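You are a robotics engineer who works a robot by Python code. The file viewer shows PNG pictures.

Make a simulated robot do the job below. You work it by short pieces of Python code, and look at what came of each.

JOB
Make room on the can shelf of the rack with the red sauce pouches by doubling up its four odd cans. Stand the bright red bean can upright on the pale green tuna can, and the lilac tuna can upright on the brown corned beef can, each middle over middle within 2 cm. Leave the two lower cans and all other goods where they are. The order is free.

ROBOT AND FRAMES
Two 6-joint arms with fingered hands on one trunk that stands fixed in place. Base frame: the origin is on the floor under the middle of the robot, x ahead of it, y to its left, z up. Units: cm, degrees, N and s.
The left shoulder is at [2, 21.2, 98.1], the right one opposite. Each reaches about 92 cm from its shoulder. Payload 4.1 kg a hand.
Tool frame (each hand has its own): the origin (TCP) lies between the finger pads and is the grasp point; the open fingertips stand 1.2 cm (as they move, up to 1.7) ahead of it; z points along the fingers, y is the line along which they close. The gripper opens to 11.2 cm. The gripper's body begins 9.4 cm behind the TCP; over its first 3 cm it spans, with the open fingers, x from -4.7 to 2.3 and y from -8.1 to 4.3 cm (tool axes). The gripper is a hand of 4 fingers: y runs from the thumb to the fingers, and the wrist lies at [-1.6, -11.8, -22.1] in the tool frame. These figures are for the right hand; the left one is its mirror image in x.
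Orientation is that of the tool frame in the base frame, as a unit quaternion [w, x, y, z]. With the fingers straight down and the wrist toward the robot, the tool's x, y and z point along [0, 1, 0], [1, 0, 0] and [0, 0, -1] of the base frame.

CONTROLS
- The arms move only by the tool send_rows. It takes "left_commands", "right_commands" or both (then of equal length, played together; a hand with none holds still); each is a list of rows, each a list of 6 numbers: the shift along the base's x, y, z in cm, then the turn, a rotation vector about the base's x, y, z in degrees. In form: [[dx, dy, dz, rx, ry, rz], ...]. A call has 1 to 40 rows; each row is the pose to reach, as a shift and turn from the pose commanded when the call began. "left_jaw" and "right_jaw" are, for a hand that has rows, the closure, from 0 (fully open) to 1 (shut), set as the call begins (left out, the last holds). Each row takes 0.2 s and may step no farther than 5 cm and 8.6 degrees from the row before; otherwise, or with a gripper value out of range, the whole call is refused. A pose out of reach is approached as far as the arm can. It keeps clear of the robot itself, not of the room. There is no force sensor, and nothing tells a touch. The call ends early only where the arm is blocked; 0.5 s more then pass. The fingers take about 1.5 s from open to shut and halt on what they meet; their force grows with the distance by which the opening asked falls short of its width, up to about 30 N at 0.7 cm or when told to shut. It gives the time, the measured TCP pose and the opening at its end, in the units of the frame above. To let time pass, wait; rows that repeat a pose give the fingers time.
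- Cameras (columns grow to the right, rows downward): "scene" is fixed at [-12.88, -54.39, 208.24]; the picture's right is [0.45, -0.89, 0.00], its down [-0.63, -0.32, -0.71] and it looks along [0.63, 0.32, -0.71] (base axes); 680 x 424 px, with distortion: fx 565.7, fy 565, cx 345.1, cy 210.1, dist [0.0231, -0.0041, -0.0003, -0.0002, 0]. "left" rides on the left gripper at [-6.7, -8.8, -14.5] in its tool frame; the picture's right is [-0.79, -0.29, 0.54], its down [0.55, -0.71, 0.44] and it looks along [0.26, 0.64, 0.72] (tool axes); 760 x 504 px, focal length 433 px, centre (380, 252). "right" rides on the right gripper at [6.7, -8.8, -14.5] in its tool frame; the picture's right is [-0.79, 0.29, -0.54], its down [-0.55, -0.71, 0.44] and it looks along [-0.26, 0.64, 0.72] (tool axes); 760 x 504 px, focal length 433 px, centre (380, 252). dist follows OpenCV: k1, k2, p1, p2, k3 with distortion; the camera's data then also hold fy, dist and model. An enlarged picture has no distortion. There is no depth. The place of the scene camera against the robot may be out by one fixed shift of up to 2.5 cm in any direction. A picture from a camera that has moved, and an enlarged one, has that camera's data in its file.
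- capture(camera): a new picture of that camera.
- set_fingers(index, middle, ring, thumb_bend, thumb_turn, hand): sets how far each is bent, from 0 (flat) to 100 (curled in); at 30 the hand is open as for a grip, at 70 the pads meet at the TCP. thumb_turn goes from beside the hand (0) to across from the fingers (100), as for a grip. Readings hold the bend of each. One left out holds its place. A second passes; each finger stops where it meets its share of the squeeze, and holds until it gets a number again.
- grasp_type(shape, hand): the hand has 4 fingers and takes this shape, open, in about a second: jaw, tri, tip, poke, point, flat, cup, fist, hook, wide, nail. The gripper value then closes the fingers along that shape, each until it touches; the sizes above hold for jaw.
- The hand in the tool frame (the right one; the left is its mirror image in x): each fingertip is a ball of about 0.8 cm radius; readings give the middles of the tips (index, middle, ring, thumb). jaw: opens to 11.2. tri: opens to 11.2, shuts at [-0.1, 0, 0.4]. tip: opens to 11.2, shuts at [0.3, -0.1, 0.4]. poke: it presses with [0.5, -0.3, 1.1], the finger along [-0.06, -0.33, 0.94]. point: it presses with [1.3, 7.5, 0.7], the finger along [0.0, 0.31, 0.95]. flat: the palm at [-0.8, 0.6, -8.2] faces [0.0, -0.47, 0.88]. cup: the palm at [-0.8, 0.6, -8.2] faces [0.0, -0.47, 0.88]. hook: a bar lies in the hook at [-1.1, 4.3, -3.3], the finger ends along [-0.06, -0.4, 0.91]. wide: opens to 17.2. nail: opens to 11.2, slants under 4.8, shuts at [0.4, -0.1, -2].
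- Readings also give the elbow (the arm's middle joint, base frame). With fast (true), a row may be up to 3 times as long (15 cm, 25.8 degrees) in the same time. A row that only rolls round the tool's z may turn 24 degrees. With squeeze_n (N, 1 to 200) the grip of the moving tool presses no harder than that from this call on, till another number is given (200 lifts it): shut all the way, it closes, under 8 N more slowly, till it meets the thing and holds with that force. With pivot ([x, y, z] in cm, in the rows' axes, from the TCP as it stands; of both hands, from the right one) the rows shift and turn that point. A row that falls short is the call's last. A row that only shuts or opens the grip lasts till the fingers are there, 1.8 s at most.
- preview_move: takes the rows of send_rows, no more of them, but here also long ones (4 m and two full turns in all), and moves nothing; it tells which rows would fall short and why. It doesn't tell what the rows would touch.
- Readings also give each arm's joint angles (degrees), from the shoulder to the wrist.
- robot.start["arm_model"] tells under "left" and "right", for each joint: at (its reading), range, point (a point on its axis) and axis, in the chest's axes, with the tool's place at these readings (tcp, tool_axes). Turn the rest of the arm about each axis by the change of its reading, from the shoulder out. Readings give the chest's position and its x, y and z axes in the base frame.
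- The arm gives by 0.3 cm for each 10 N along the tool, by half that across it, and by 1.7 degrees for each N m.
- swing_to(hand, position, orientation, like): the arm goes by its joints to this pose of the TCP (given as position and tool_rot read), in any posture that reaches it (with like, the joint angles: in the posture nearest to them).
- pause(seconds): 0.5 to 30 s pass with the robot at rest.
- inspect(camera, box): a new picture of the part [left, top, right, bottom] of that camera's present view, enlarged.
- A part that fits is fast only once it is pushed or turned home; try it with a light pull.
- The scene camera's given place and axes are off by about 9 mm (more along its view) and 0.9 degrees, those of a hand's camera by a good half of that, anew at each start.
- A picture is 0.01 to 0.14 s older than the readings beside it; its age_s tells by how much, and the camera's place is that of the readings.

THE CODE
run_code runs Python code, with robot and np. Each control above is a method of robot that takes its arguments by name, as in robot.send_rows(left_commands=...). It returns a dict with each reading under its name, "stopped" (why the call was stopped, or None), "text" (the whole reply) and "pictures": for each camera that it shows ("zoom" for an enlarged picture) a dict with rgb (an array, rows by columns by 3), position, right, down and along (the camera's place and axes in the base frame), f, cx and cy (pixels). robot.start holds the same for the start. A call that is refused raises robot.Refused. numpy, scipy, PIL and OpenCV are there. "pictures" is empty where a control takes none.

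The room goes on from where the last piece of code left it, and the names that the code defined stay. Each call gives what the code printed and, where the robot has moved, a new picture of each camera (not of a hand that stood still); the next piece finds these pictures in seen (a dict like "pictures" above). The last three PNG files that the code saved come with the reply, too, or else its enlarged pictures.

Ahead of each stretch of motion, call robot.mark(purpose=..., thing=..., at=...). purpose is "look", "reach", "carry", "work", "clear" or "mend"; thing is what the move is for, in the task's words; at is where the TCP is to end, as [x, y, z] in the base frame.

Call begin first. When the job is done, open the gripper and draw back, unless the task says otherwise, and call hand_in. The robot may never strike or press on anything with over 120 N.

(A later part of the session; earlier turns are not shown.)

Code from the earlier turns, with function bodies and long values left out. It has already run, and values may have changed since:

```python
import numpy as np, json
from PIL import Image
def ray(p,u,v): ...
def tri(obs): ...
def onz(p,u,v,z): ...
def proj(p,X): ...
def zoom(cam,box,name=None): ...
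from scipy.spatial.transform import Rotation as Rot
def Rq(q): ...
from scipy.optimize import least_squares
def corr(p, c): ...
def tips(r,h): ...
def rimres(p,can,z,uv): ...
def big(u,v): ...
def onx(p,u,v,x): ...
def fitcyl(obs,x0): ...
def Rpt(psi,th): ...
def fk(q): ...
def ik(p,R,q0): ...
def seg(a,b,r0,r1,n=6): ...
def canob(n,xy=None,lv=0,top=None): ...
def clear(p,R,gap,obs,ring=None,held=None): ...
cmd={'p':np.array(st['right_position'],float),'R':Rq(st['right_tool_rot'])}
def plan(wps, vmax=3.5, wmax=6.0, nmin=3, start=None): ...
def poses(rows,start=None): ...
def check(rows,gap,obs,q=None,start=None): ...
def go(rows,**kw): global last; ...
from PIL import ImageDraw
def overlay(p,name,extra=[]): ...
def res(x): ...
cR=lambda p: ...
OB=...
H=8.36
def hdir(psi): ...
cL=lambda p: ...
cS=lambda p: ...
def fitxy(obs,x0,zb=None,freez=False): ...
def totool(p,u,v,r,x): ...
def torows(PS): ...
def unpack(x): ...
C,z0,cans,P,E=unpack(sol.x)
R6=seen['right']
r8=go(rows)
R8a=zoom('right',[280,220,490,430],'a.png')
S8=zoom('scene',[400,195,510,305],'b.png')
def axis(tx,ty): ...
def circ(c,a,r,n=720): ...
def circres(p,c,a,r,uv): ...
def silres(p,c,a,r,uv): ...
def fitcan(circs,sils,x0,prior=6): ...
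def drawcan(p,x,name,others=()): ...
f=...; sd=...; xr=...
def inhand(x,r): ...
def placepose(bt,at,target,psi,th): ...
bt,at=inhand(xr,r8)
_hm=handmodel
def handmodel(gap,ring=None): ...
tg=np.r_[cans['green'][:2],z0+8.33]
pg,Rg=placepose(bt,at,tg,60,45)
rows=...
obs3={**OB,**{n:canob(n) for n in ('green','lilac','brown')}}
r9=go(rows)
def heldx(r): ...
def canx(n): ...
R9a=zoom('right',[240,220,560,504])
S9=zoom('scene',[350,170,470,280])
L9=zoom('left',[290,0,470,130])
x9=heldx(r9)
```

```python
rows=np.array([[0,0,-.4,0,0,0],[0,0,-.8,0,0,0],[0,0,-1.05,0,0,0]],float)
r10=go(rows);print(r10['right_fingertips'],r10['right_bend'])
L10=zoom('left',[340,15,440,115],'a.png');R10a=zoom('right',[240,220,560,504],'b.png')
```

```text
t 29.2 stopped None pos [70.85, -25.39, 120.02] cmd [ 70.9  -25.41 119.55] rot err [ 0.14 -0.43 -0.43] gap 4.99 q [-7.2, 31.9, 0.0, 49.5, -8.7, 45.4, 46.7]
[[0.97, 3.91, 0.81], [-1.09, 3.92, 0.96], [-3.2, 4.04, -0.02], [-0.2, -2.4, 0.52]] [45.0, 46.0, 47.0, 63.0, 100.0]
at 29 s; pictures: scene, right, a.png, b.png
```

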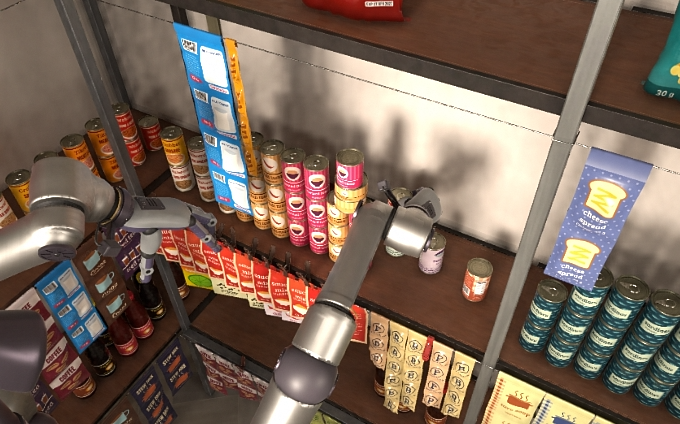

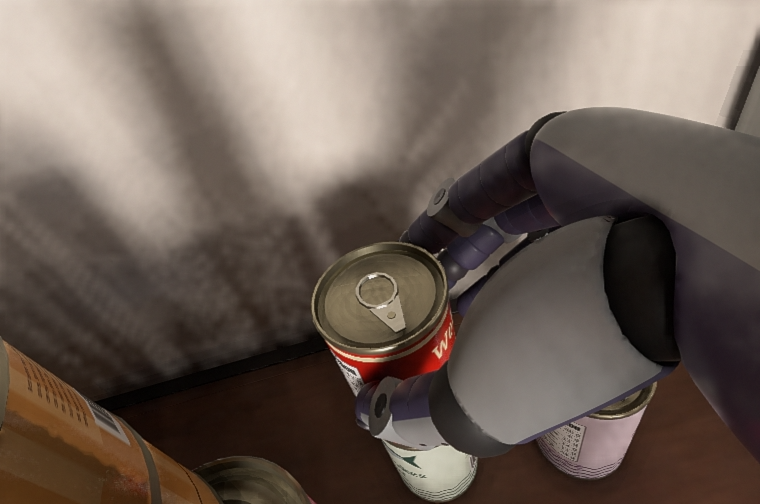

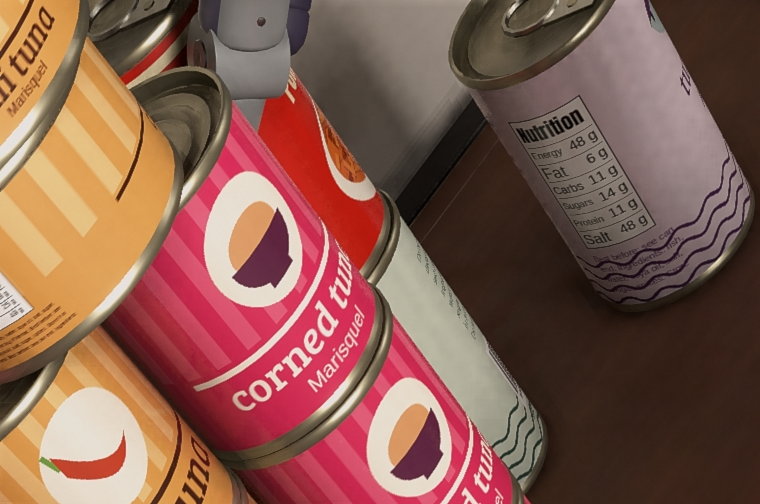

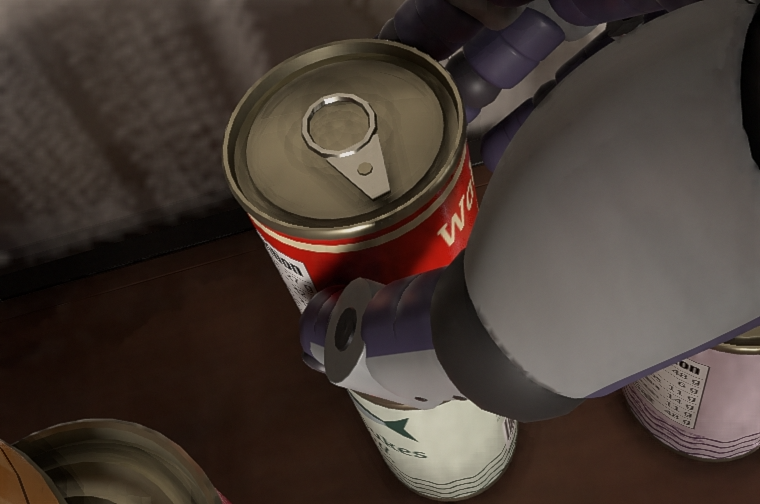

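```python
robot.mark(purpose='clear',thing='bright red bean can',at=[68.2,-30.2,121.0])
r11=robot.set_fingers(index=39,middle=39,ring=41,thumb_bend=50,hand='right');last=r11
print(r11['right_fingertips'],r11['right_bend'],r11['right_position'])
obs4={**OB,'green':canob('green',top=2),'brown':canob('brown')}
for th in (45,50):
  for psi in (0,10,20,30,40,50,60):
    p=np.r_[cans['lilac'][:2],z0+H-2.3]+.1*hdir(psi)
    print(th,psi,ik(p,Rpt(psi,th),[-5,20,0,90,-50,30,100])[0].round(0),clear(p,Rpt(psi,th),7.,obs4)[:3])
```

```text
[[1.11, 5.62, 0.43], [-1.13, 5.53, 0.6], [-3.35, 4.8, -0.08], [-0.49, -3.73, 0.33]] [35.0, 36.0, 41.0, 47.0, 100.0] [71.02, -25.38, 119.59]
45 0 [-10.  32.   0.  83. -83.  58. 153.] [('green', (1.2, 'thumb')), ('brown', (1.3, 'middle')), ('pink', (1.7, 'wrist'))]
45 10 [ -7.  28.  -0.  88. -85.  47. 149.] [('brown', (0.7, 'middle')), ('green', (1.5, 'thumb')), ('shelf', (2.9, 'ring'))]
45 20 [ -3.  25.  -0.  91. -85.  36. 141.] [('brown', (0.3, 'ring')), ('green', (1.9, 'thumb')), ('shelf', (2.9, 'ring'))]
45 30 [ -0.  24.   0.  90. -79.  25. 128.] [('brown', (-0.1, 'ring')), ('green', (2.5, 'thumb')), ('shelf', (2.9, 'ring'))]
45 40 [  1.  25.  -0.  85. -55.  19.  98.] [('brown', (-0.5, 'ring')), ('shelf', (2.9, 'ring')), ('green', (3.2, 'thumb'))]
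45 50 [  2.  28.  -0.  71. -16.  25.  54.] [('brown', (-0.5, 'ring')), ('shelf', (2.9, 'ring')), ('green', (3.9, 'thumb'))]
45 60 [ 5. 32.  0. 57.  5. 38. 28.] [('brown', (-0.0, 'ring')), ('shelf', (2.9, 'ring')), ('post', (3.6, 'wrist'))]
50 0 [-11.  35.   0.  76. -76.  62. 143.] [('pink', (0.9, 'wrist')), ('green', (1.1, 'thumb')), ('brown', (1.3, 'middle'))]
50 10 [ -8.  30.   0.  82. -77.  52. 138.] [('brown', (0.8, 'middle')), ('green', (1.5, 'thumb')), ('pink', (3.1, 'cam'))]
50 20 [ -5.  28.   0.  84. -75.  41. 129.] [('brown', (0.3, 'ring')), ('green', (1.9, 'thumb')), ('shelf', (3.1, 'ring'))]
50 30 [ -3.  26.  -0.  84. -68.  32. 115.] [('brown', (-0.1, 'ring')), ('green', (2.5, 'thumb')), ('shelf', (3.1, 'ring'))]
50 40 [ -1.  26.   0.  80. -49.  27.  90.] [('brown', (-0.2, 'ring')), ('shelf', (3.1, 'ring')), ('green', (3.2, 'thumb'))]
50 50 [  1.  29.  -0.  69. -22.  31.  57.] [('brown', (0.1, 'ring')), ('shelf', (3.1, 'ring')), ('green', (3.9, 'thumb'))]
50 60 [ 4. 33.  0. 55. -2. 41. 32.] [('brown', (0.7, 'ring')), ('shelf', (3.1, 'ring')), ('post', (4.7, 'wrist'))]
at 30 s; pictures: scene, right
```

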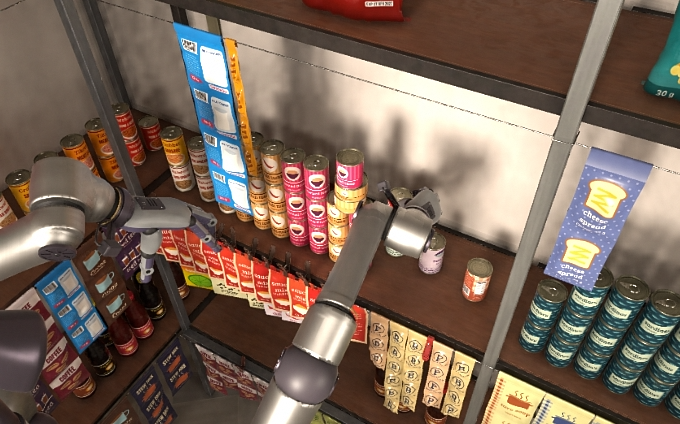

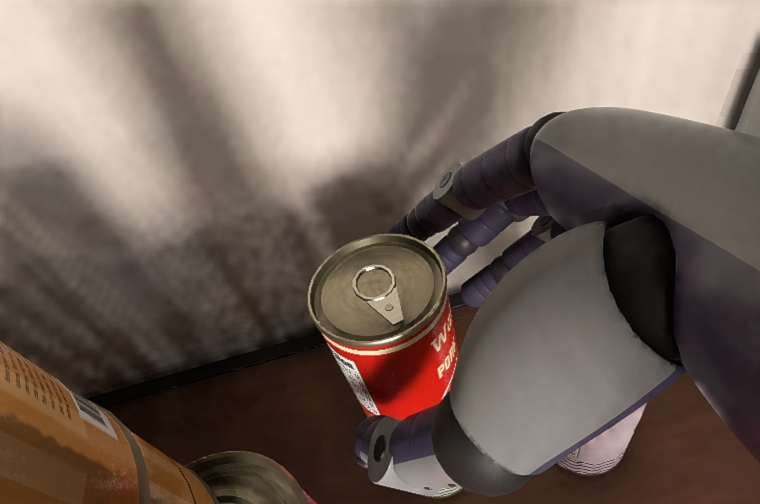

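```python
for th in (54,58):
  for psi in (60,65,70):
    p=np.r_[cans['lilac'][:2],z0+H-2.2]-.15*hdir(psi)
    print(th,psi,ik(p,Rpt(psi,th),[-5,20,0,90,-50,30,100])[0].round(0),clear(p,Rpt(psi,th),7.2,obs4)[:3])
Rl=Rpt(66,56)
gl=np.r_[cans['lilac'][:2],z0+H-2.2]-.15*hdir(66)
prel=gl-1.6*hdir(66)+[0,0,6.0]
rows=plan([(cmd['p']-4.2*hdir(60)+[.1,0,.8],Rpt(61,46)),(np.array([68.8,-33.5,119.6]),Rpt(64,52)),(prel,Rl)],vmax=2.0)
obs5={**obs4,'lilac':canob('lilac')}
check(rows,(5.6,3.75),obs5)
print(robot.preview_move(right_commands=rows.round(3).tolist())['text'])
s1=poses(rows)[-1];rows2=plan([(gl,Rl)],vmax=1.6,start=s1);check(rows2,7.2,obs5,start=s1)
```

```text
54 60 [ 2. 34.  0. 53. -8. 44. 34.] [('brown', (1.1, 'ring')), ('shelf', (3.4, 'ring')), ('green', (4.9, 'thumb'))]
54 65 [ 4. 36. -0. 45. -1. 50. 25.] [('brown', (1.5, 'ring')), ('shelf', (3.4, 'ring')), ('post', (4.0, 'wrist'))]
54 70 [ 5. 40.  0. 35.  4. 58. 18.] [('brown', (1.9, 'ring')), ('post', (2.7, 'wrist')), ('shelf', (3.4, 'ring'))]
58 60 [  1.  35.   0.  51. -12.  47.  36.] [('brown', (1.6, 'ring')), ('shelf', (3.6, 'ring')), ('green', (5.0, 'thumb'))]
58 65 [ 2. 37. -0. 43. -6. 53. 27.] [('brown', (2.0, 'ring')), ('shelf', (3.6, 'ring')), ('post', (5.2, 'wrist'))]
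58 70 [ 4. 42. -0. 33. -0. 61. 19.] [('brown', (2.5, 'ring')), ('shelf', (3.6, 'ring')), ('post', (3.9, 'wrist'))]
[ 70.5 -25.9 119.8] [-7. 32.  0. 50. -8. 46. 45.] 0.0 [('green', (1.0, 'index')), ('pink', (1.7, 'thumb'))]
[ 69.6 -27.2 120.1] [-6. 30.  0. 50. -7. 47. 43.] 0.0 [('green', (1.2, 'index')), ('pink', (2.4, 'thumb'))]
[ 68.9 -28.7 120.3] [-4. 30.  0. 48. -6. 49. 40.] 0.0 [('green', (2.1, 'index')), ('pink', (3.6, 'thumb'))]
[ 68.8 -30.4 120.3] [-3. 32.  0. 43. -4. 54. 37.] 0.0 [('green', (3.3, 'thumb')), ('lilac', (3.7, 'ring'))]
[ 68.8 -32.2 119.9] [-1. 36.  0. 33. -3. 61. 33.] 0.0 [('lilac', (3.5, 'ring')), ('green', (4.4, 'thumb'))]
[ 68.8 -33.8 119.5] [ 0. 43.  0. 16. -3. 72. 29.] 0.0 [('lilac', (3.6, 'ring')), ('post', (4.6, 'wrist'))]
[ 69.2 -35.  118.5] [ 2. 44. -0. 14. -3. 73. 26.] 0.34 [('post', (3.6, 'wrist')), ('lilac', (3.7, 'ring'))]
[ 69.5 -35.7 117.7] [ 2. 45. -0. 14. -3. 73. 25.] 0.52 [('post', (3.0, 'wrist')), ('lilac', (3.3, 'thumb'))]
[ 69.7 -36.  117.3] [ 2. 45. -0. 14. -3. 72. 24.] 0.59 [('post', (2.8, 'wrist')), ('lilac', (2.9, 'thumb'))]
right hand would fall short: row 7, 8, 9 (row 7: the arm is stretched; short by 0.8 cm and 1.0 degrees; no clear posture reaches the last pose from here; it does with the tool turned by [6.0, -12.0, -6.0] degrees about the base axes)
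right fingertips at the last pose, as now bent (base frame): [[75.3, -37.2, 117.6], [74.5, -38.8, 116.2], [73.0, -40.4, 115.5], [66.2, -34.7, 116.8]]
[ 69.7 -35.8 116.7] [ 3. 46.  0. 14. -3. 72. 24.] 0.4 [('lilac', (2.3, 'middle')), ('post', (3.0, 'wrist'))]
[ 69.9 -35.5 115.4] [ 3. 47. -0. 13. -2. 73. 24.] 0.02 [('lilac', (1.5, 'middle')), ('post', (3.3, 'wrist'))]
[ 70.  -35.2 114.2] [ 3. 55. -0. -3. -2. 81. 23.] 0.0 [('lilac', (0.9, 'thumb')), ('brown', (3.4, 'ring'))]
[ 70.2 -34.9 112.9] [ 3. 59.  0. -9. -2. 84. 23.] 0.0 [('lilac', (0.8, 'thumb')), ('brown', (2.7, 'ring'))]
[ 70.3 -34.6 111.8] [  3.  61.  -0. -14.  -2.  85.  23.] 0.0 [('lilac', (0.8, 'thumb')), ('brown', (2.1, 'ring'))]
[ 70.3 -34.5 111.3] [  3.  62.  -0. -15.  -2.  86.  23.] 0.0 [('lilac', (0.8, 'thumb')), ('brown', (1.8, 'ring'))]
at 30 s; pictures: scene
```

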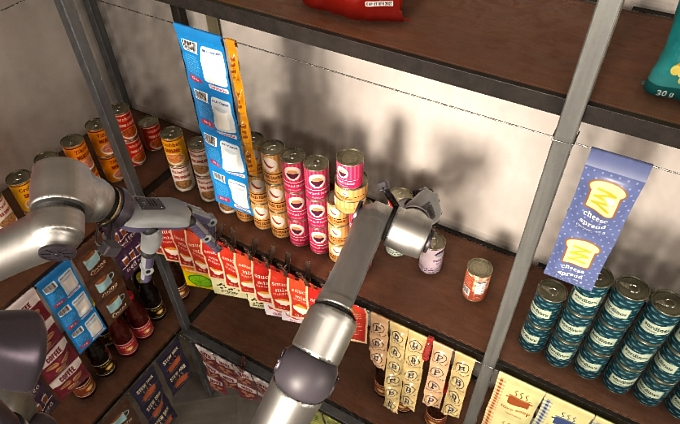

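```python
def handmodel(gap,ring=None):
    if np.ndim(gap)==0: return _hm(gap)
    M=_hm(2*(gap[0]-.75));M['thumb']=_hm(2*(gap[1]-.75))['thumb']
    if len(gap)>2: M['ring']=_hm(2*(gap[2]-.75))['ring']
    return M
FG=(5.6,3.75,4.8)
for th in (54,57,60):
  for psi in (50,55,60):
    R=Rpt(psi,th);p=np.r_[cans['lilac'][:2],z0+H-2.2]-.15*hdir(psi)-.85*R[:,1]
    print(th,psi,ik(p,R,[-5,20,0,90,-50,30,100])[0].round(0),ik(p-1.6*hdir(psi)+[0,0,5.5],R,[-5,20,0,90,-50,30,100])[0][3].round(0),clear(p,R,FG,obs4)[:2])
for th in (54,57,60):
  for psi in (10,20,30):
    R=Rpt(psi,th);p=np.r_[cans['brown'][:2],z0+2*H-2.2+1.3]-.15*hdir(psi)-.85*R[:,1]
    print('brown',th,psi,ik(p,R,[-5,20,0,90,-50,30,100])[0].round(0),clear(p,R,FG,obs4)[:2])
```

```text
54 50 [ -1.  28.  -0.  69. -28.  34.  60.] 57.0 [('brown', (0.5, 'ring')), ('shelf', (3.4, 'ring'))]
54 55 [  0.  30.   0.  64. -17.  37.  47.] 49.0 [('brown', (0.7, 'ring')), ('shelf', (3.4, 'ring'))]
54 60 [ 2. 32. -0. 57. -8. 42. 35.] 40.0 [('brown', (1.0, 'ring')), ('shelf', (3.4, 'ring'))]
57 50 [ -2.  29.   0.  67. -30.  37.  60.] 53.0 [('brown', (0.8, 'ring')), ('shelf', (3.5, 'ring'))]
57 55 [ -0.  30.   0.  62. -21.  40.  48.] 46.0 [('brown', (1.1, 'ring')), ('shelf', (3.5, 'ring'))]
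57 60 [  1.  32.  -0.  56. -12.  44.  37.] 37.0 [('brown', (1.4, 'ring')), ('shelf', (3.5, 'ring'))]
60 50 [ -3.  30.  -0.  65. -32.  41.  60.] 50.0 [('brown', (1.1, 'ring')), ('shelf', (3.7, 'ring'))]
60 55 [ -1.  32.   0.  60. -23.  43.  49.] 43.0 [('brown', (1.4, 'ring')), ('shelf', (3.7, 'ring'))]
60 60 [ -0.  33.  -0.  54. -16.  47.  38.] 33.0 [('brown', (1.7, 'ring')), ('shelf', (3.7, 'ring'))]
brown 54 10 [ -4.  31.  -0.  51. -56.  63. 100.] [('post', (4.7, 'palm')), ('brown', (5.1, 'ring'))]
brown 54 20 [ -2.  29.  -0.  52. -48.  57.  87.] [('post', (4.3, 'palm')), ('sard', (5.0, 'ring'))]
brown 54 30 [  1.  29.  -0.  47. -36.  55.  70.] [('post', (3.0, 'wrist')), ('sard', (4.6, 'ring'))]
brown 57 10 [ -5.  35.   0.  42. -54.  69.  93.] [('post', (5.0, 'palm')), ('brown', (5.3, 'ring'))]
brown 57 20 [ -2.  32.  -0.  44. -47.  63.  82.] [('post', (4.7, 'palm')), ('sard', (5.0, 'ring'))]
brown 57 30 [  0.  33.  -0.  39. -36.  61.  67.] [('post', (3.4, 'wrist')), ('sard', (4.8, 'ring'))]
brown 60 10 [ -5.  44.   0.  23. -52.  78.  83.] [('post', (5.3, 'palm')), ('brown', (5.4, 'ring'))]
brown 60 20 [ -3.  38.  -0.  31. -45.  71.  75.] [('post', (5.1, 'palm')), ('sard', (5.1, 'ring'))]
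brown 60 30 [ -1.  40.   0.  23. -35.  71.  60.] [('post', (3.8, 'wrist')), ('sard', (4.9, 'ring'))]
at 30 s; pictures: none, as the robot has not moved
```

```python
Rl=Rpt(58,57)
gl=np.r_[cans['lilac'][:2],z0+H-2.2]-.15*hdir(58)-.85*Rl[:,1]
prel=gl-1.6*hdir(58)+[0,0,5.6]
rows=plan([(cmd['p']-4.2*hdir(60)+[.05,0,.6],Rpt(60,46)),(np.array([68.6,-32.6,119.0]),Rpt(59,52)),(prel,Rl)],vmax=2.0)
check(rows,FG,obs5)
pv=robot.preview_move(right_commands=rows.round(3).tolist())['text'];print(pv)
mn=min(clear(p,R,FG,obs5)[0][1][0] for p,R in poses(rows))
if 'every row is in reach' in pv and mn>0.8:
    robot.mark(purpose='clear',thing='bright red bean can',at=prel.round(1).tolist())
    r12=go(rows)
```

```text
[ 70.4 -26.  119.8] [-6. 31. -0. 50. -8. 46. 45.] 0.0 [('green', (1.0, 'index')), ('pink', (1.8, 'thumb'))]
[ 69.4 -27.4 120.1] [-5. 30.  0. 51. -7. 47. 44.] 0.0 [('green', (1.3, 'index')), ('pink', (2.6, 'thumb'))]
[ 68.8 -29.1 120.2] [-4. 29. -0. 50. -7. 48. 42.] 0.0 [('green', (2.4, 'index')), ('lilac', (3.5, 'ring'))]
[ 68.7 -30.8 119.8] [-3. 30.  0. 47. -8. 51. 40.] 0.0 [('lilac', (3.2, 'ring')), ('green', (3.6, 'thumb'))]
[ 68.6 -32.6 119. ] [ -2.  32.  -0.  44. -10.  54.  39.] 0.0 [('lilac', (2.6, 'ring')), ('green', (4.5, 'thumb'))]
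[ 68.6 -34.1 118.1] [ -1.  33.  -0.  42. -12.  56.  38.] 0.0 [('lilac', (2.4, 'ring')), ('brown', (4.8, 'ring'))]
[ 68.7 -35.1 117.3] [ -1.  34.  -0.  41. -13.  57.  37.] 0.0 [('lilac', (2.7, 'ring')), ('brown', (3.7, 'ring'))]
[ 68.7 -35.4 116.9] [ -0.  34.  -0.  41. -13.  57.  37.] 0.0 [('lilac', (2.8, 'middle')), ('brown', (3.3, 'ring'))]
every row is in reach
right fingertips at the last pose, as now bent (base frame): [[74.1, -37.4, 117.1], [73.1, -38.8, 115.9], [71.4, -40.3, 115.2], [65.5, -33.7, 116.4]]
t 32.5 stopped None pos [68.74, -35.38, 116.99] cmd [ 68.74 -35.43 116.94] rot err [-0.14 -0.14 -0.06] gap 7.37 q [-0.5, 33.4, 0.0, 42.2, -13.3, 56.0, 37.4]
at 32 s; pictures: scene, right
```

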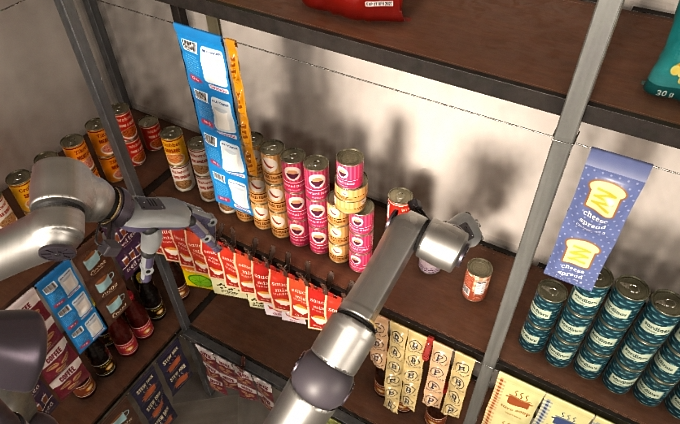

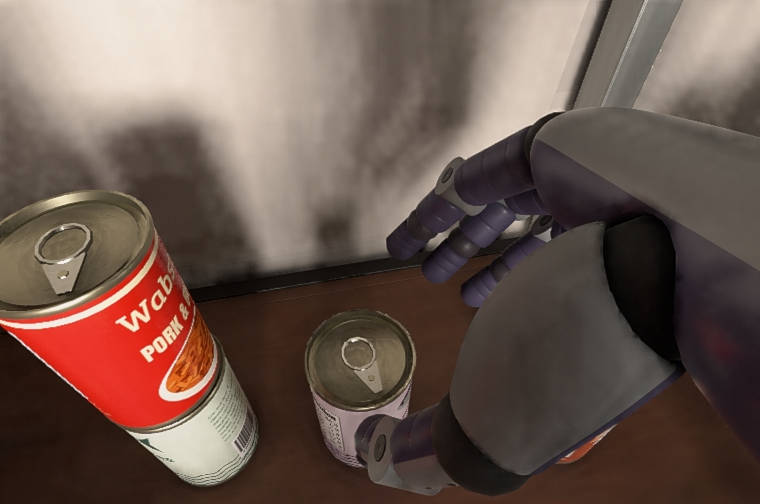

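```python
R12=seen['right'];print(r12['right_fingertips'])
xy,f=fitxy([(cR(R12),1,[(304,362),(362,309),(416,358),(360,411)])],[70,-34]);print(xy,f,cans['lilac'])
if np.linalg.norm(xy-cans['lilac'][:2])<.4:
    gl=np.r_[(xy+cans['lilac'][:2])/2,z0+H-2.2]-.15*hdir(58)-.85*Rl[:,1]
    rows=plan([(gl,Rl)],vmax=1.6);check(rows,FG,obs5)
    robot.mark(purpose='reach',thing='lilac tuna can',at=gl.round(1).tolist())
    r13=go(rows);print(r13['right_fingertips'],r13['right_bend'])
```

```text
[[1.08, 5.02, 0.48], [-1.1, 5.12, 0.56], [-3.35, 4.8, -0.08], [-0.48, -3.57, 0.3]]
[ 70.45 -34.33] [0.1 0.6 0.1 0.4] [ 70.39 -34.4    2.7    8.31]
[ 68.9 -35.2 116.1] [ -0.  33.  -0.  44. -13.  54.  38.] 0.0 [('lilac', (2.2, 'middle')), ('brown', (3.0, 'ring'))]
[ 69.1 -34.9 114.7] [ -0.  32.  -0.  49. -14.  50.  39.] 0.0 [('lilac', (1.3, 'thumb')), ('brown', (2.6, 'ring'))]
[ 69.3 -34.5 113.2] [  0.  32.  -0.  53. -14.  47.  40.] 0.0 [('lilac', (1.1, 'thumb')), ('brown', (2.1, 'ring'))]
[ 69.5 -34.2 111.9] [  0.  32.  -0.  57. -15.  44.  41.] 0.0 [('lilac', (1.0, 'index')), ('brown', (1.5, 'ring'))]
[ 69.6 -34.  111.3] [  0.  32.  -0.  58. -15.  42.  41.] 0.0 [('lilac', (0.9, 'index')), ('brown', (1.3, 'ring'))]
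t 33.9 stopped None pos [69.63, -34.09, 111.4] cmd [ 69.62 -34.04 111.34] rot err [-0.21 -0.18 -0.19] gap 7.37 q [0.2, 30.9, 0.0, 59.7, -16.0, 41.3, 41.6]
[[1.08, 5.02, 0.48], [-1.1, 5.12, 0.56], [-3.25, 4.9, -0.02], [-0.48, -3.57, 0.3]] [39.0, 39.0, 41.0, 47.0, 100.0]
at 34 s; pictures: scene, right
```

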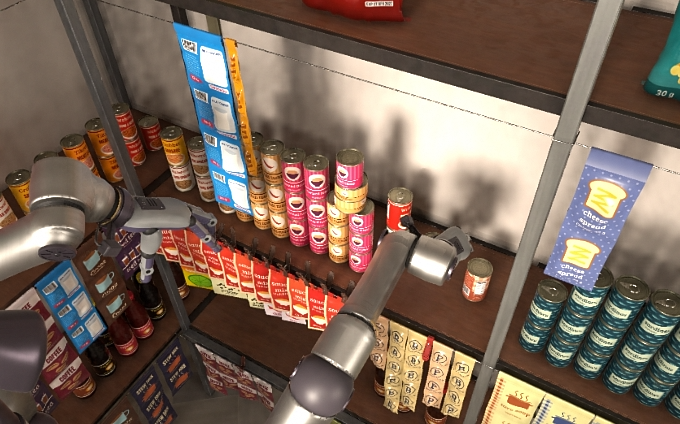

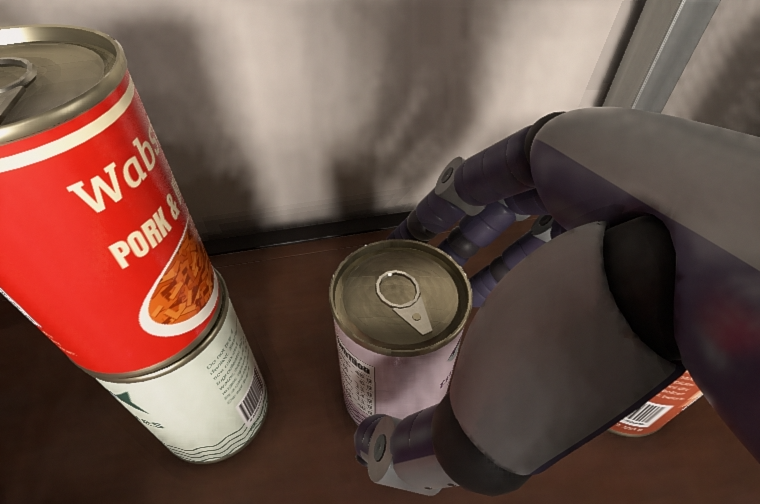

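```python
r14=robot.set_fingers(index=70,middle=70,thumb_bend=70,hand='right');last=r14
print(r14['right_fingertips'],r14['right_bend'],r14['right_finger_gap'],r14['right_position'])
Rb=Rpt(22,57)
pb0=np.r_[cans['brown'][:2],z0+2*H-2.2]-.15*hdir(22)-.85*Rb[:,1]
rows=plan([(cmd['p']+[-.3,0,5],Rpt(55,57)),(np.array([68.6,-36.0,120.9]),Rpt(40,57)),(np.array([67.6,-40.2,121.2]),Rpt(27,57)),(pb0+[0,0,1.2],Rb)],vmax=2.4,wmax=6)
check(rows,(4.2,2.6,4.9),obs4)
for p,R in poses(rows):
    b=p+.85*R[:,1];print('can',b[:2].round(1),'bottom',round(p[2]-6.2,1),'to brown',round(np.linalg.norm(b[:2]-cans['brown'][:2]),1))
print(robot.preview_move(right_commands=rows.round(3).tolist())['text'])
```

```text
[[1.0, 4.62, 0.72], [-1.04, 4.42, 0.97], [-3.25, 4.9, -0.02], [-0.07, -1.8, 0.49]] [41.0, 42.0, 41.0, 67.0, 100.0] 5.02 [69.62, -34.14, 111.45]
[ 69.6 -34.  112. ] [  0.  32.  -0.  57. -15.  44.  41.] 0.0 [('brown', (1.7, 'ring')), ('shelf', (4.2, 'ring'))]
[ 69.5 -34.  113.6] [ -1.  32.  -0.  53. -16.  47.  42.] 0.0 [('brown', (2.6, 'ring')), ('green', (4.7, 'thumb'))]
[ 69.4 -34.  115.8] [ -2.  32.   0.  49. -18.  51.  44.] 0.0 [('brown', (3.6, 'ring')), ('green', (4.7, 'thumb'))]
[ 69.2 -34.2 117.9] [ -4.  33.   0.  46. -22.  54.  49.] 0.0 [('brown', (4.4, 'ring')), ('green', (4.9, 'thumb'))]
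[ 68.9 -35.  119.9] [ -5.  33.   0.  44. -28.  57.  57.] 0.0 [('brown', (4.9, 'ring')), ('green', (5.4, 'thumb'))]
[ 68.6 -36.1 120.9] [ -7.  32.   0.  45. -34.  58.  65.] 0.0 [('brown', (5.1, 'ring')), ('green', (6.2, 'thumb'))]
[ 68.2 -37.6 121.1] [ -7.  31.  -0.  48. -40.  59.  74.] 0.0 [('brown', (4.9, 'ring')), ('green', (7.5, 'thumb'))]
[ 67.7 -39.7 121.2] [ -6.  31.  -0.  49. -44.  60.  79.] 0.0 [('brown', (5.0, 'ring')), ('post', (8.5, 'palm'))]
[ 67.4 -41.7 121.2] [ -5.  31.   0.  48. -45.  61.  81.] 0.0 [('brown', (5.0, 'ring')), ('post', (6.9, 'palm'))]
[ 67.2 -43.4 121.1] [ -3.  31.  -0.  46. -46.  61.  81.] 0.0 [('brown', (4.9, 'ring')), ('post', (5.7, 'palm'))]
[ 67.1 -44.4 121. ] [ -2.  32.   0.  45. -45.  62.  80.] 0.0 [('post', (4.9, 'palm')), ('brown', (5.1, 'ring'))]
[ 67.  -44.9 120.9] [ -2.  32.   0.  44. -45.  62.  80.] 0.0 [('post', (4.6, 'palm')), ('sard', (5.0, 'ring'))]
can [ 70.3 -34.5] bottom 105.8 to brown 11.5
can [ 70.2 -34.5] bottom 107.4 to brown 11.5
can [ 70.1 -34.5] bottom 109.6 to brown 11.4
can [ 69.8 -34.8] bottom 111.7 to brown 11.1
can [ 69.5 -35.6] bottom 113.7 to brown 10.2
can [ 69.1 -36.7] bottom 114.7 to brown 9.1
can [ 68.6 -38.3] bottom 114.9 to brown 7.4
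can [ 68.1 -40.4] bottom 115.0 to brown 5.2
can [ 67.7 -42.5] bottom 115.0 to brown 3.2
can [ 67.5 -44.1] bottom 114.9 to brown 1.5
can [ 67.4 -45.2] bottom 114.8 to brown 0.4
can [ 67.3 -45.7] bottom 114.7 to brown 0.2
every row is in reach
right fingertips at the last pose, as now bent (base frame): [[69.9, -48.7, 120.9], [68.4, -49.2, 119.5], [66.3, -50.5, 119.1], [66.6, -43.1, 120.4]]
at 35 s; pictures: scene, right
```

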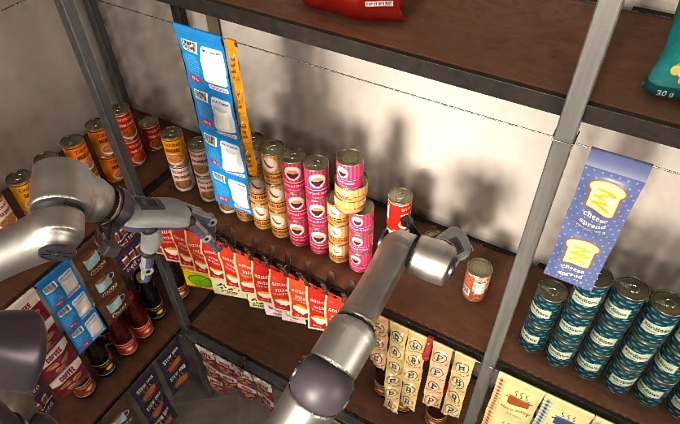

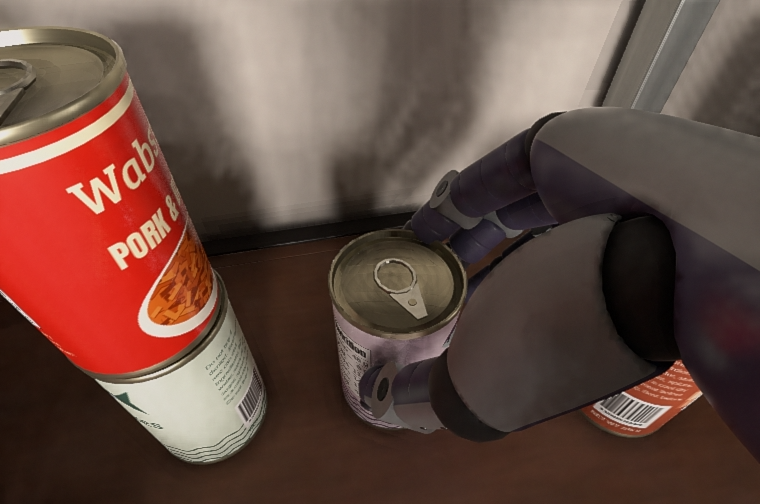

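```python
robot.mark(purpose='carry',thing='lilac tuna can',at=pb0.round(1).tolist())
rows=plan([(cmd['p']+[-.3,0,5],Rpt(55,57)),(np.array([68.3,-36.2,121.2]),Rpt(34,57))],vmax=2.4,wmax=6)
r15=go(rows);print(r15['right_fingertips'],r15['right_bend'])
R15a=zoom('right',[290,205,510,445],'a.png');S15=zoom('scene',[385,180,505,310],'b.png');L15=zoom('left',[340,0,540,130],'c.png')
```

```text
t 37.3 stopped None pos [68.36, -36.17, 121.14] cmd [ 68.3 -36.2 121.2] rot err [ 0.08 -0.13 -0.16] gap 4.9 q [-8.0, 30.7, 0.0, 49.3, -41.4, 58.6, 75.5]
[[1.02, 4.55, 0.65], [-1.04, 4.42, 0.97], [-3.25, 4.9, -0.02], [-0.07, -1.8, 0.49]] [41.0, 42.0, 41.0, 67.0, 100.0]
at 37 s; pictures: scene, right, a.png, b.png, c.png
```

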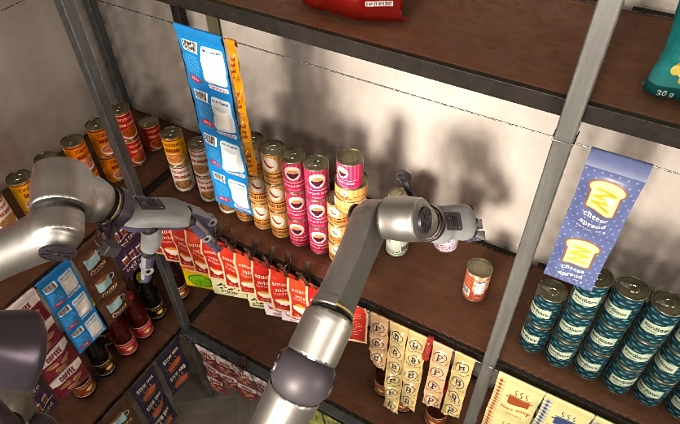

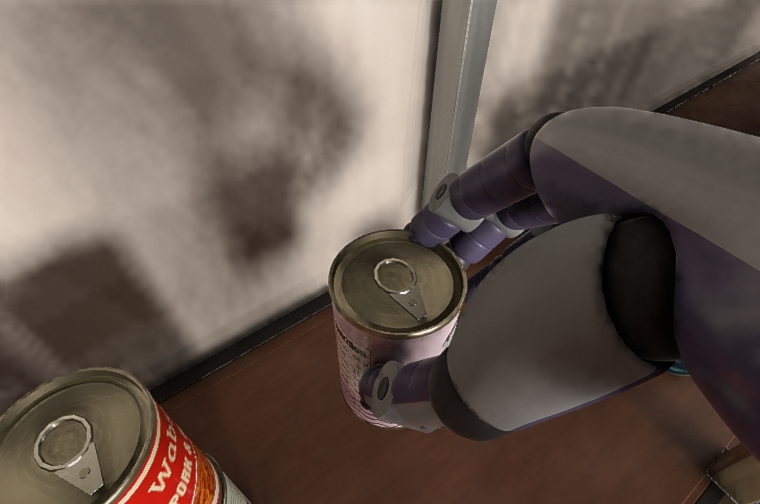

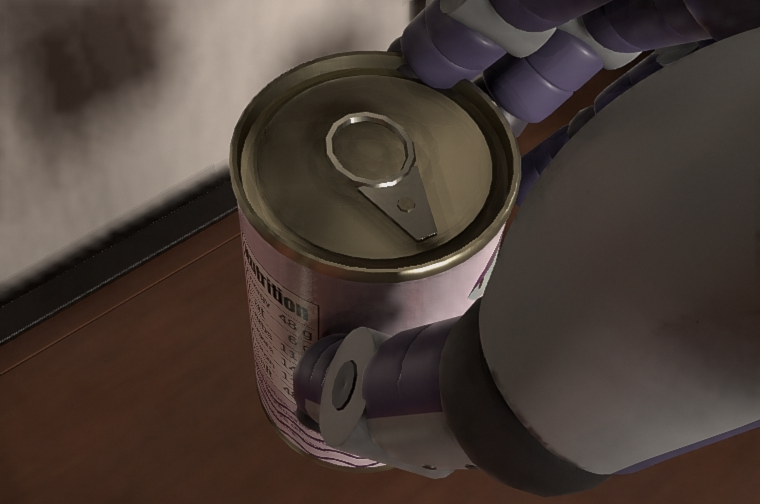

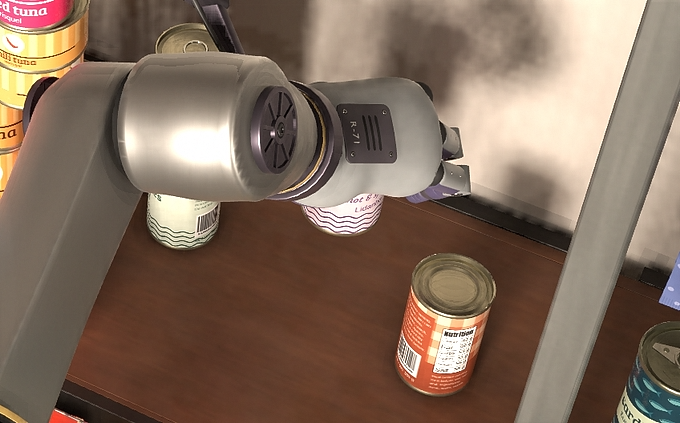

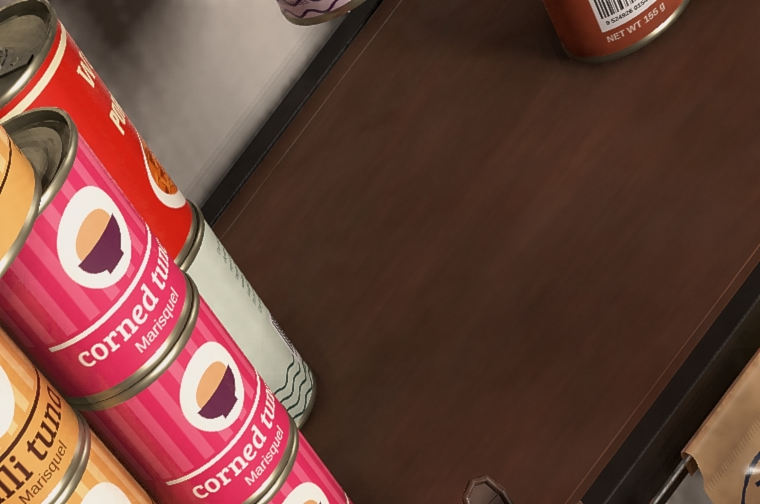

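```python
xl,f,sd=fitcan([(cR(R15a),0.05,[(230,160),(355,51),(521,170),(270,83),(495,103)],2),(cR(R15a),.25,[(385,282),(280,250),(470,255)],2),(cR(R15a),H-.05,[(340,469),(285,441),(263,405)],2),(cS(S15),H-.05,[(340,237),(304,215),(375,221)],2)],[(cR(R15a),[(239,225),(255,370),(512,205)],2)],[69,-37,123.3,0,0])
print(xl,f,sd)
print('brown',fitxy([(cS(S15),1,[(411,280),(450,253),(496,289),(458,317)])],[67,-45]),cans['brown'])
drawcan(cR(R15a),xl,'a.png');drawcan(cS(S15),xl,'b.png',[canx('brown'),canx('green')])
bt,at=inhand(xl,r15);print(bt,at,xl[:3]-H*axis(*xl[3:]))
```

```text
[ 69.72 -37.42 123.57   1.21  -1.06] [-0.3  0.2 -0.2 -0.3 -0.3  0.4 -0.3 -0.7 -0.5 -0.1 -1.2  1.3  1.2 -2.1  0.6  0.6  0.7  0.2 -0.2] [0.03 0.03 0.06 0.36 0.25]
brown (array([ 67.61, -45.6 ]), array([ 0.3, -0.6,  0.3, -0.6])) [ 67.49 -45.63   2.69   8.42]
[-2.93  1.56  5.17] [ 0.55  0.03 -0.83] [ 69.54 -37.26 115.21]
at 37 s; pictures: a.png, b.png
```

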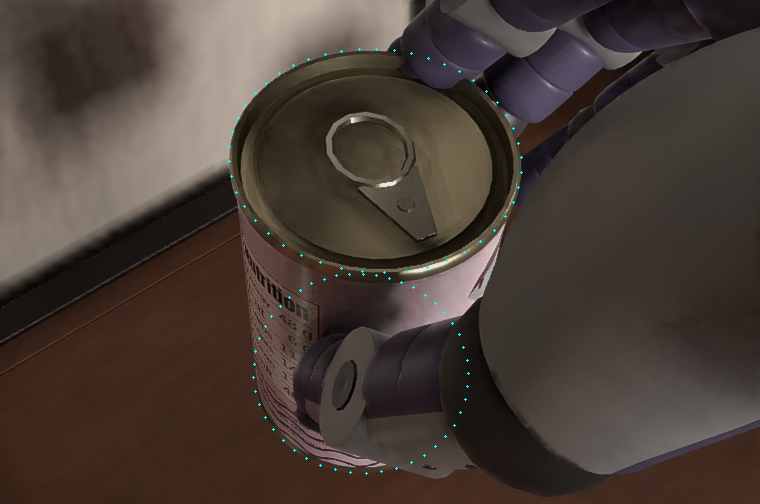

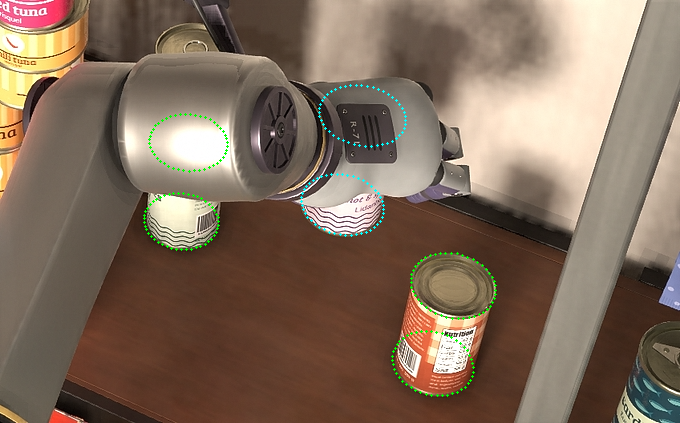

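```python
tb=np.array([67.53,-45.62,z0+8.4])
pb,Rb=placepose(bt,at,tb,22,57);print(pb)
rows=plan([((cmd['p']+pb)/2+[0,0,.85],Rot.from_rotvec(Rot.from_matrix(Rb@cmd['R'].T).as_rotvec()*.6).as_matrix()@cmd['R']),(pb+[0,0,.95],Rb)],vmax=2.2)
check(rows,(4.6,1.8,4.9),obs4)
print('open',clear(pb,Rb,(6.3,3.3,5.5),obs4)[:3])
pv=robot.preview_move(right_commands=rows.round(3).tolist())['text'];print(pv)
if 'every row is in reach' in pv:
    robot.mark(purpose='carry',thing='lilac tuna can',at=pb.round(1).tolist())
    r16=go(rows);print(r16['right_fingertips'])
    x16=heldx(r16);print(x16)
    R16a=zoom('right',[280,215,520,504]);S16=zoom('scene',[440,205,540,310]);L16=zoom('left',[430,0,560,80])
    drawcan(cR(R16a),x16,'a.png',[canx('brown')]);drawcan(cS(S16),x16,'b.png',[canx('brown')]);Image.fromarray(L16['rgb']).save('c.png')
```

```text
[ 66.5  -44.18 119.46]
[ 68.1 -37.  121.2] [ -8.  30.   0.  50. -43.  58.  77.] 0.0 [('brown', (5.1, 'ring')), ('green', (7.4, 'thumb'))]
[ 67.7 -38.7 121.2] [ -7.  29.  -0.  52. -45.  58.  80.] 0.0 [('brown', (5.1, 'ring')), ('wall', (8.9, 'index'))]
[ 67.3 -40.5 121.2] [ -5.  29.   0.  53. -47.  58.  83.] 0.0 [('brown', (5.1, 'ring')), ('post', (7.7, 'palm'))]
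[ 67.  -42.2 120.9] [ -4.  28.   0.  54. -48.  57.  85.] 0.0 [('brown', (4.9, 'ring')), ('post', (6.3, 'palm'))]
[ 66.6 -43.6 120.6] [ -3.  28.  -0.  56. -50.  56.  86.] 0.0 [('brown', (4.7, 'ring')), ('post', (5.1, 'palm'))]
[ 66.5 -44.2 120.4] [ -2.  27.   0.  56. -50.  56.  87.] 0.0 [('post', (4.6, 'palm')), ('brown', (4.7, 'ring'))]
open [('brown', (4.0, 'ring')), ('post', (4.6, 'palm')), ('sard', (5.4, 'ring'))]
every row is in reach
right fingertips at the last pose, as now bent (base frame): [[69.3, -47.9, 120.5], [67.9, -48.5, 119.1], [65.8, -49.8, 118.7], [66.0, -42.4, 119.9]]
t 38.9 stopped None pos [66.52, -44.08, 120.37] cmd [ 66.5  -44.18 120.41] rot err [0.18 0.14 0.01] gap 4.89 q [-2.4, 27.3, 0.0, 56.3, -49.7, 56.2, 86.7]
[[1.02, 4.55, 0.65], [-1.04, 4.42, 0.97], [-3.25, 4.9, -0.02], [-0.07, -1.8, 0.49]]
[ 67.56 -45.53 122.84   0.14  -0.18]
at 39 s; pictures: scene, right, a.png, b.png, c.png
```

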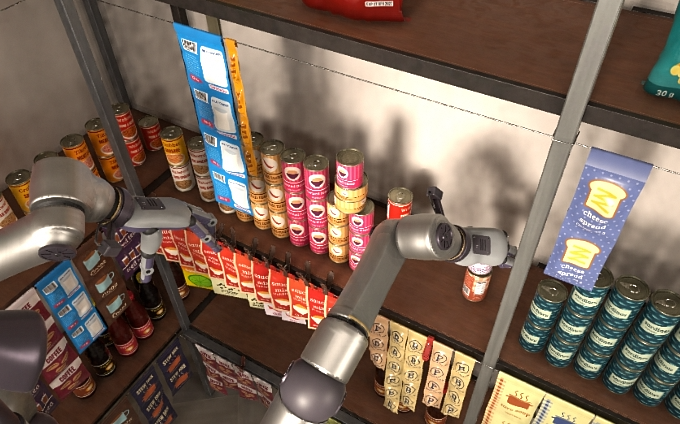

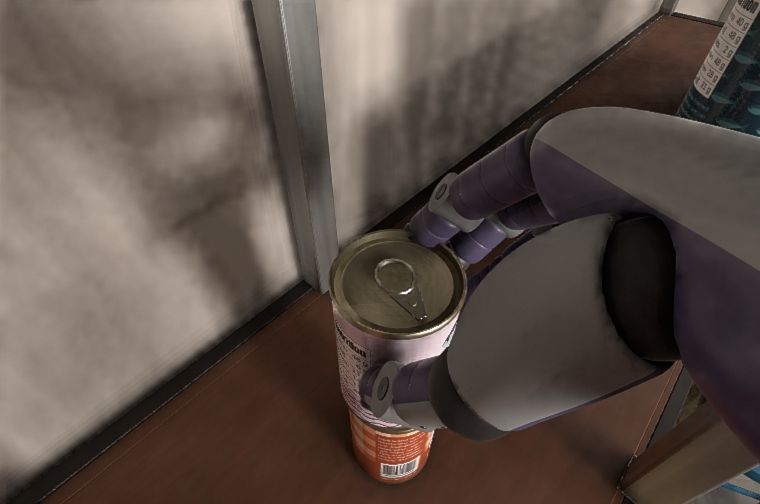

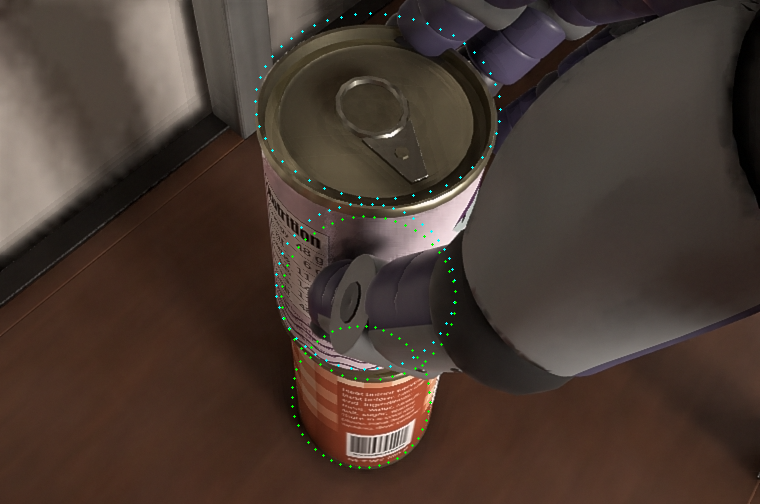

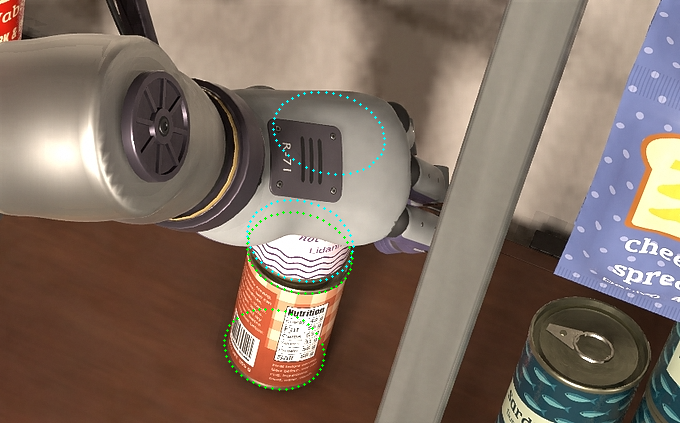

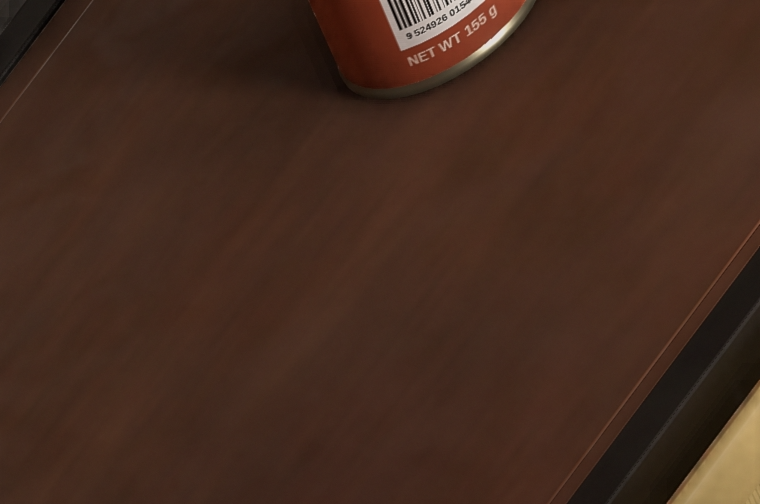

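```python
rows=np.array([[0,0,-.4,0,0,0],[0,0,-.75,0,0,0],[0,0,-1.0,0,0,0]],float)
r17=go(rows);print(r17['right_fingertips'],r17['right_bend'])
S17=zoom('scene',[450,245,510,305],'a.png');R17a=zoom('right',[280,215,520,504],'b.png')
```

```text
t 40.0 stopped None pos [66.39, -44.19, 119.86] cmd [ 66.5  -44.18 119.41] rot err [-0.23 -0.42 -0.26] gap 4.89 q [-1.9, 26.0, 0.0, 60.3, -51.4, 53.6, 89.2]
[[1.02, 4.55, 0.65], [-1.04, 4.42, 0.97], [-3.25, 4.9, -0.02], [0.02, -1.66, 0.5]] [41.0, 42.0, 41.0, 67.0, 100.0]
at 40 s; pictures: scene, right, a.png, b.png
```

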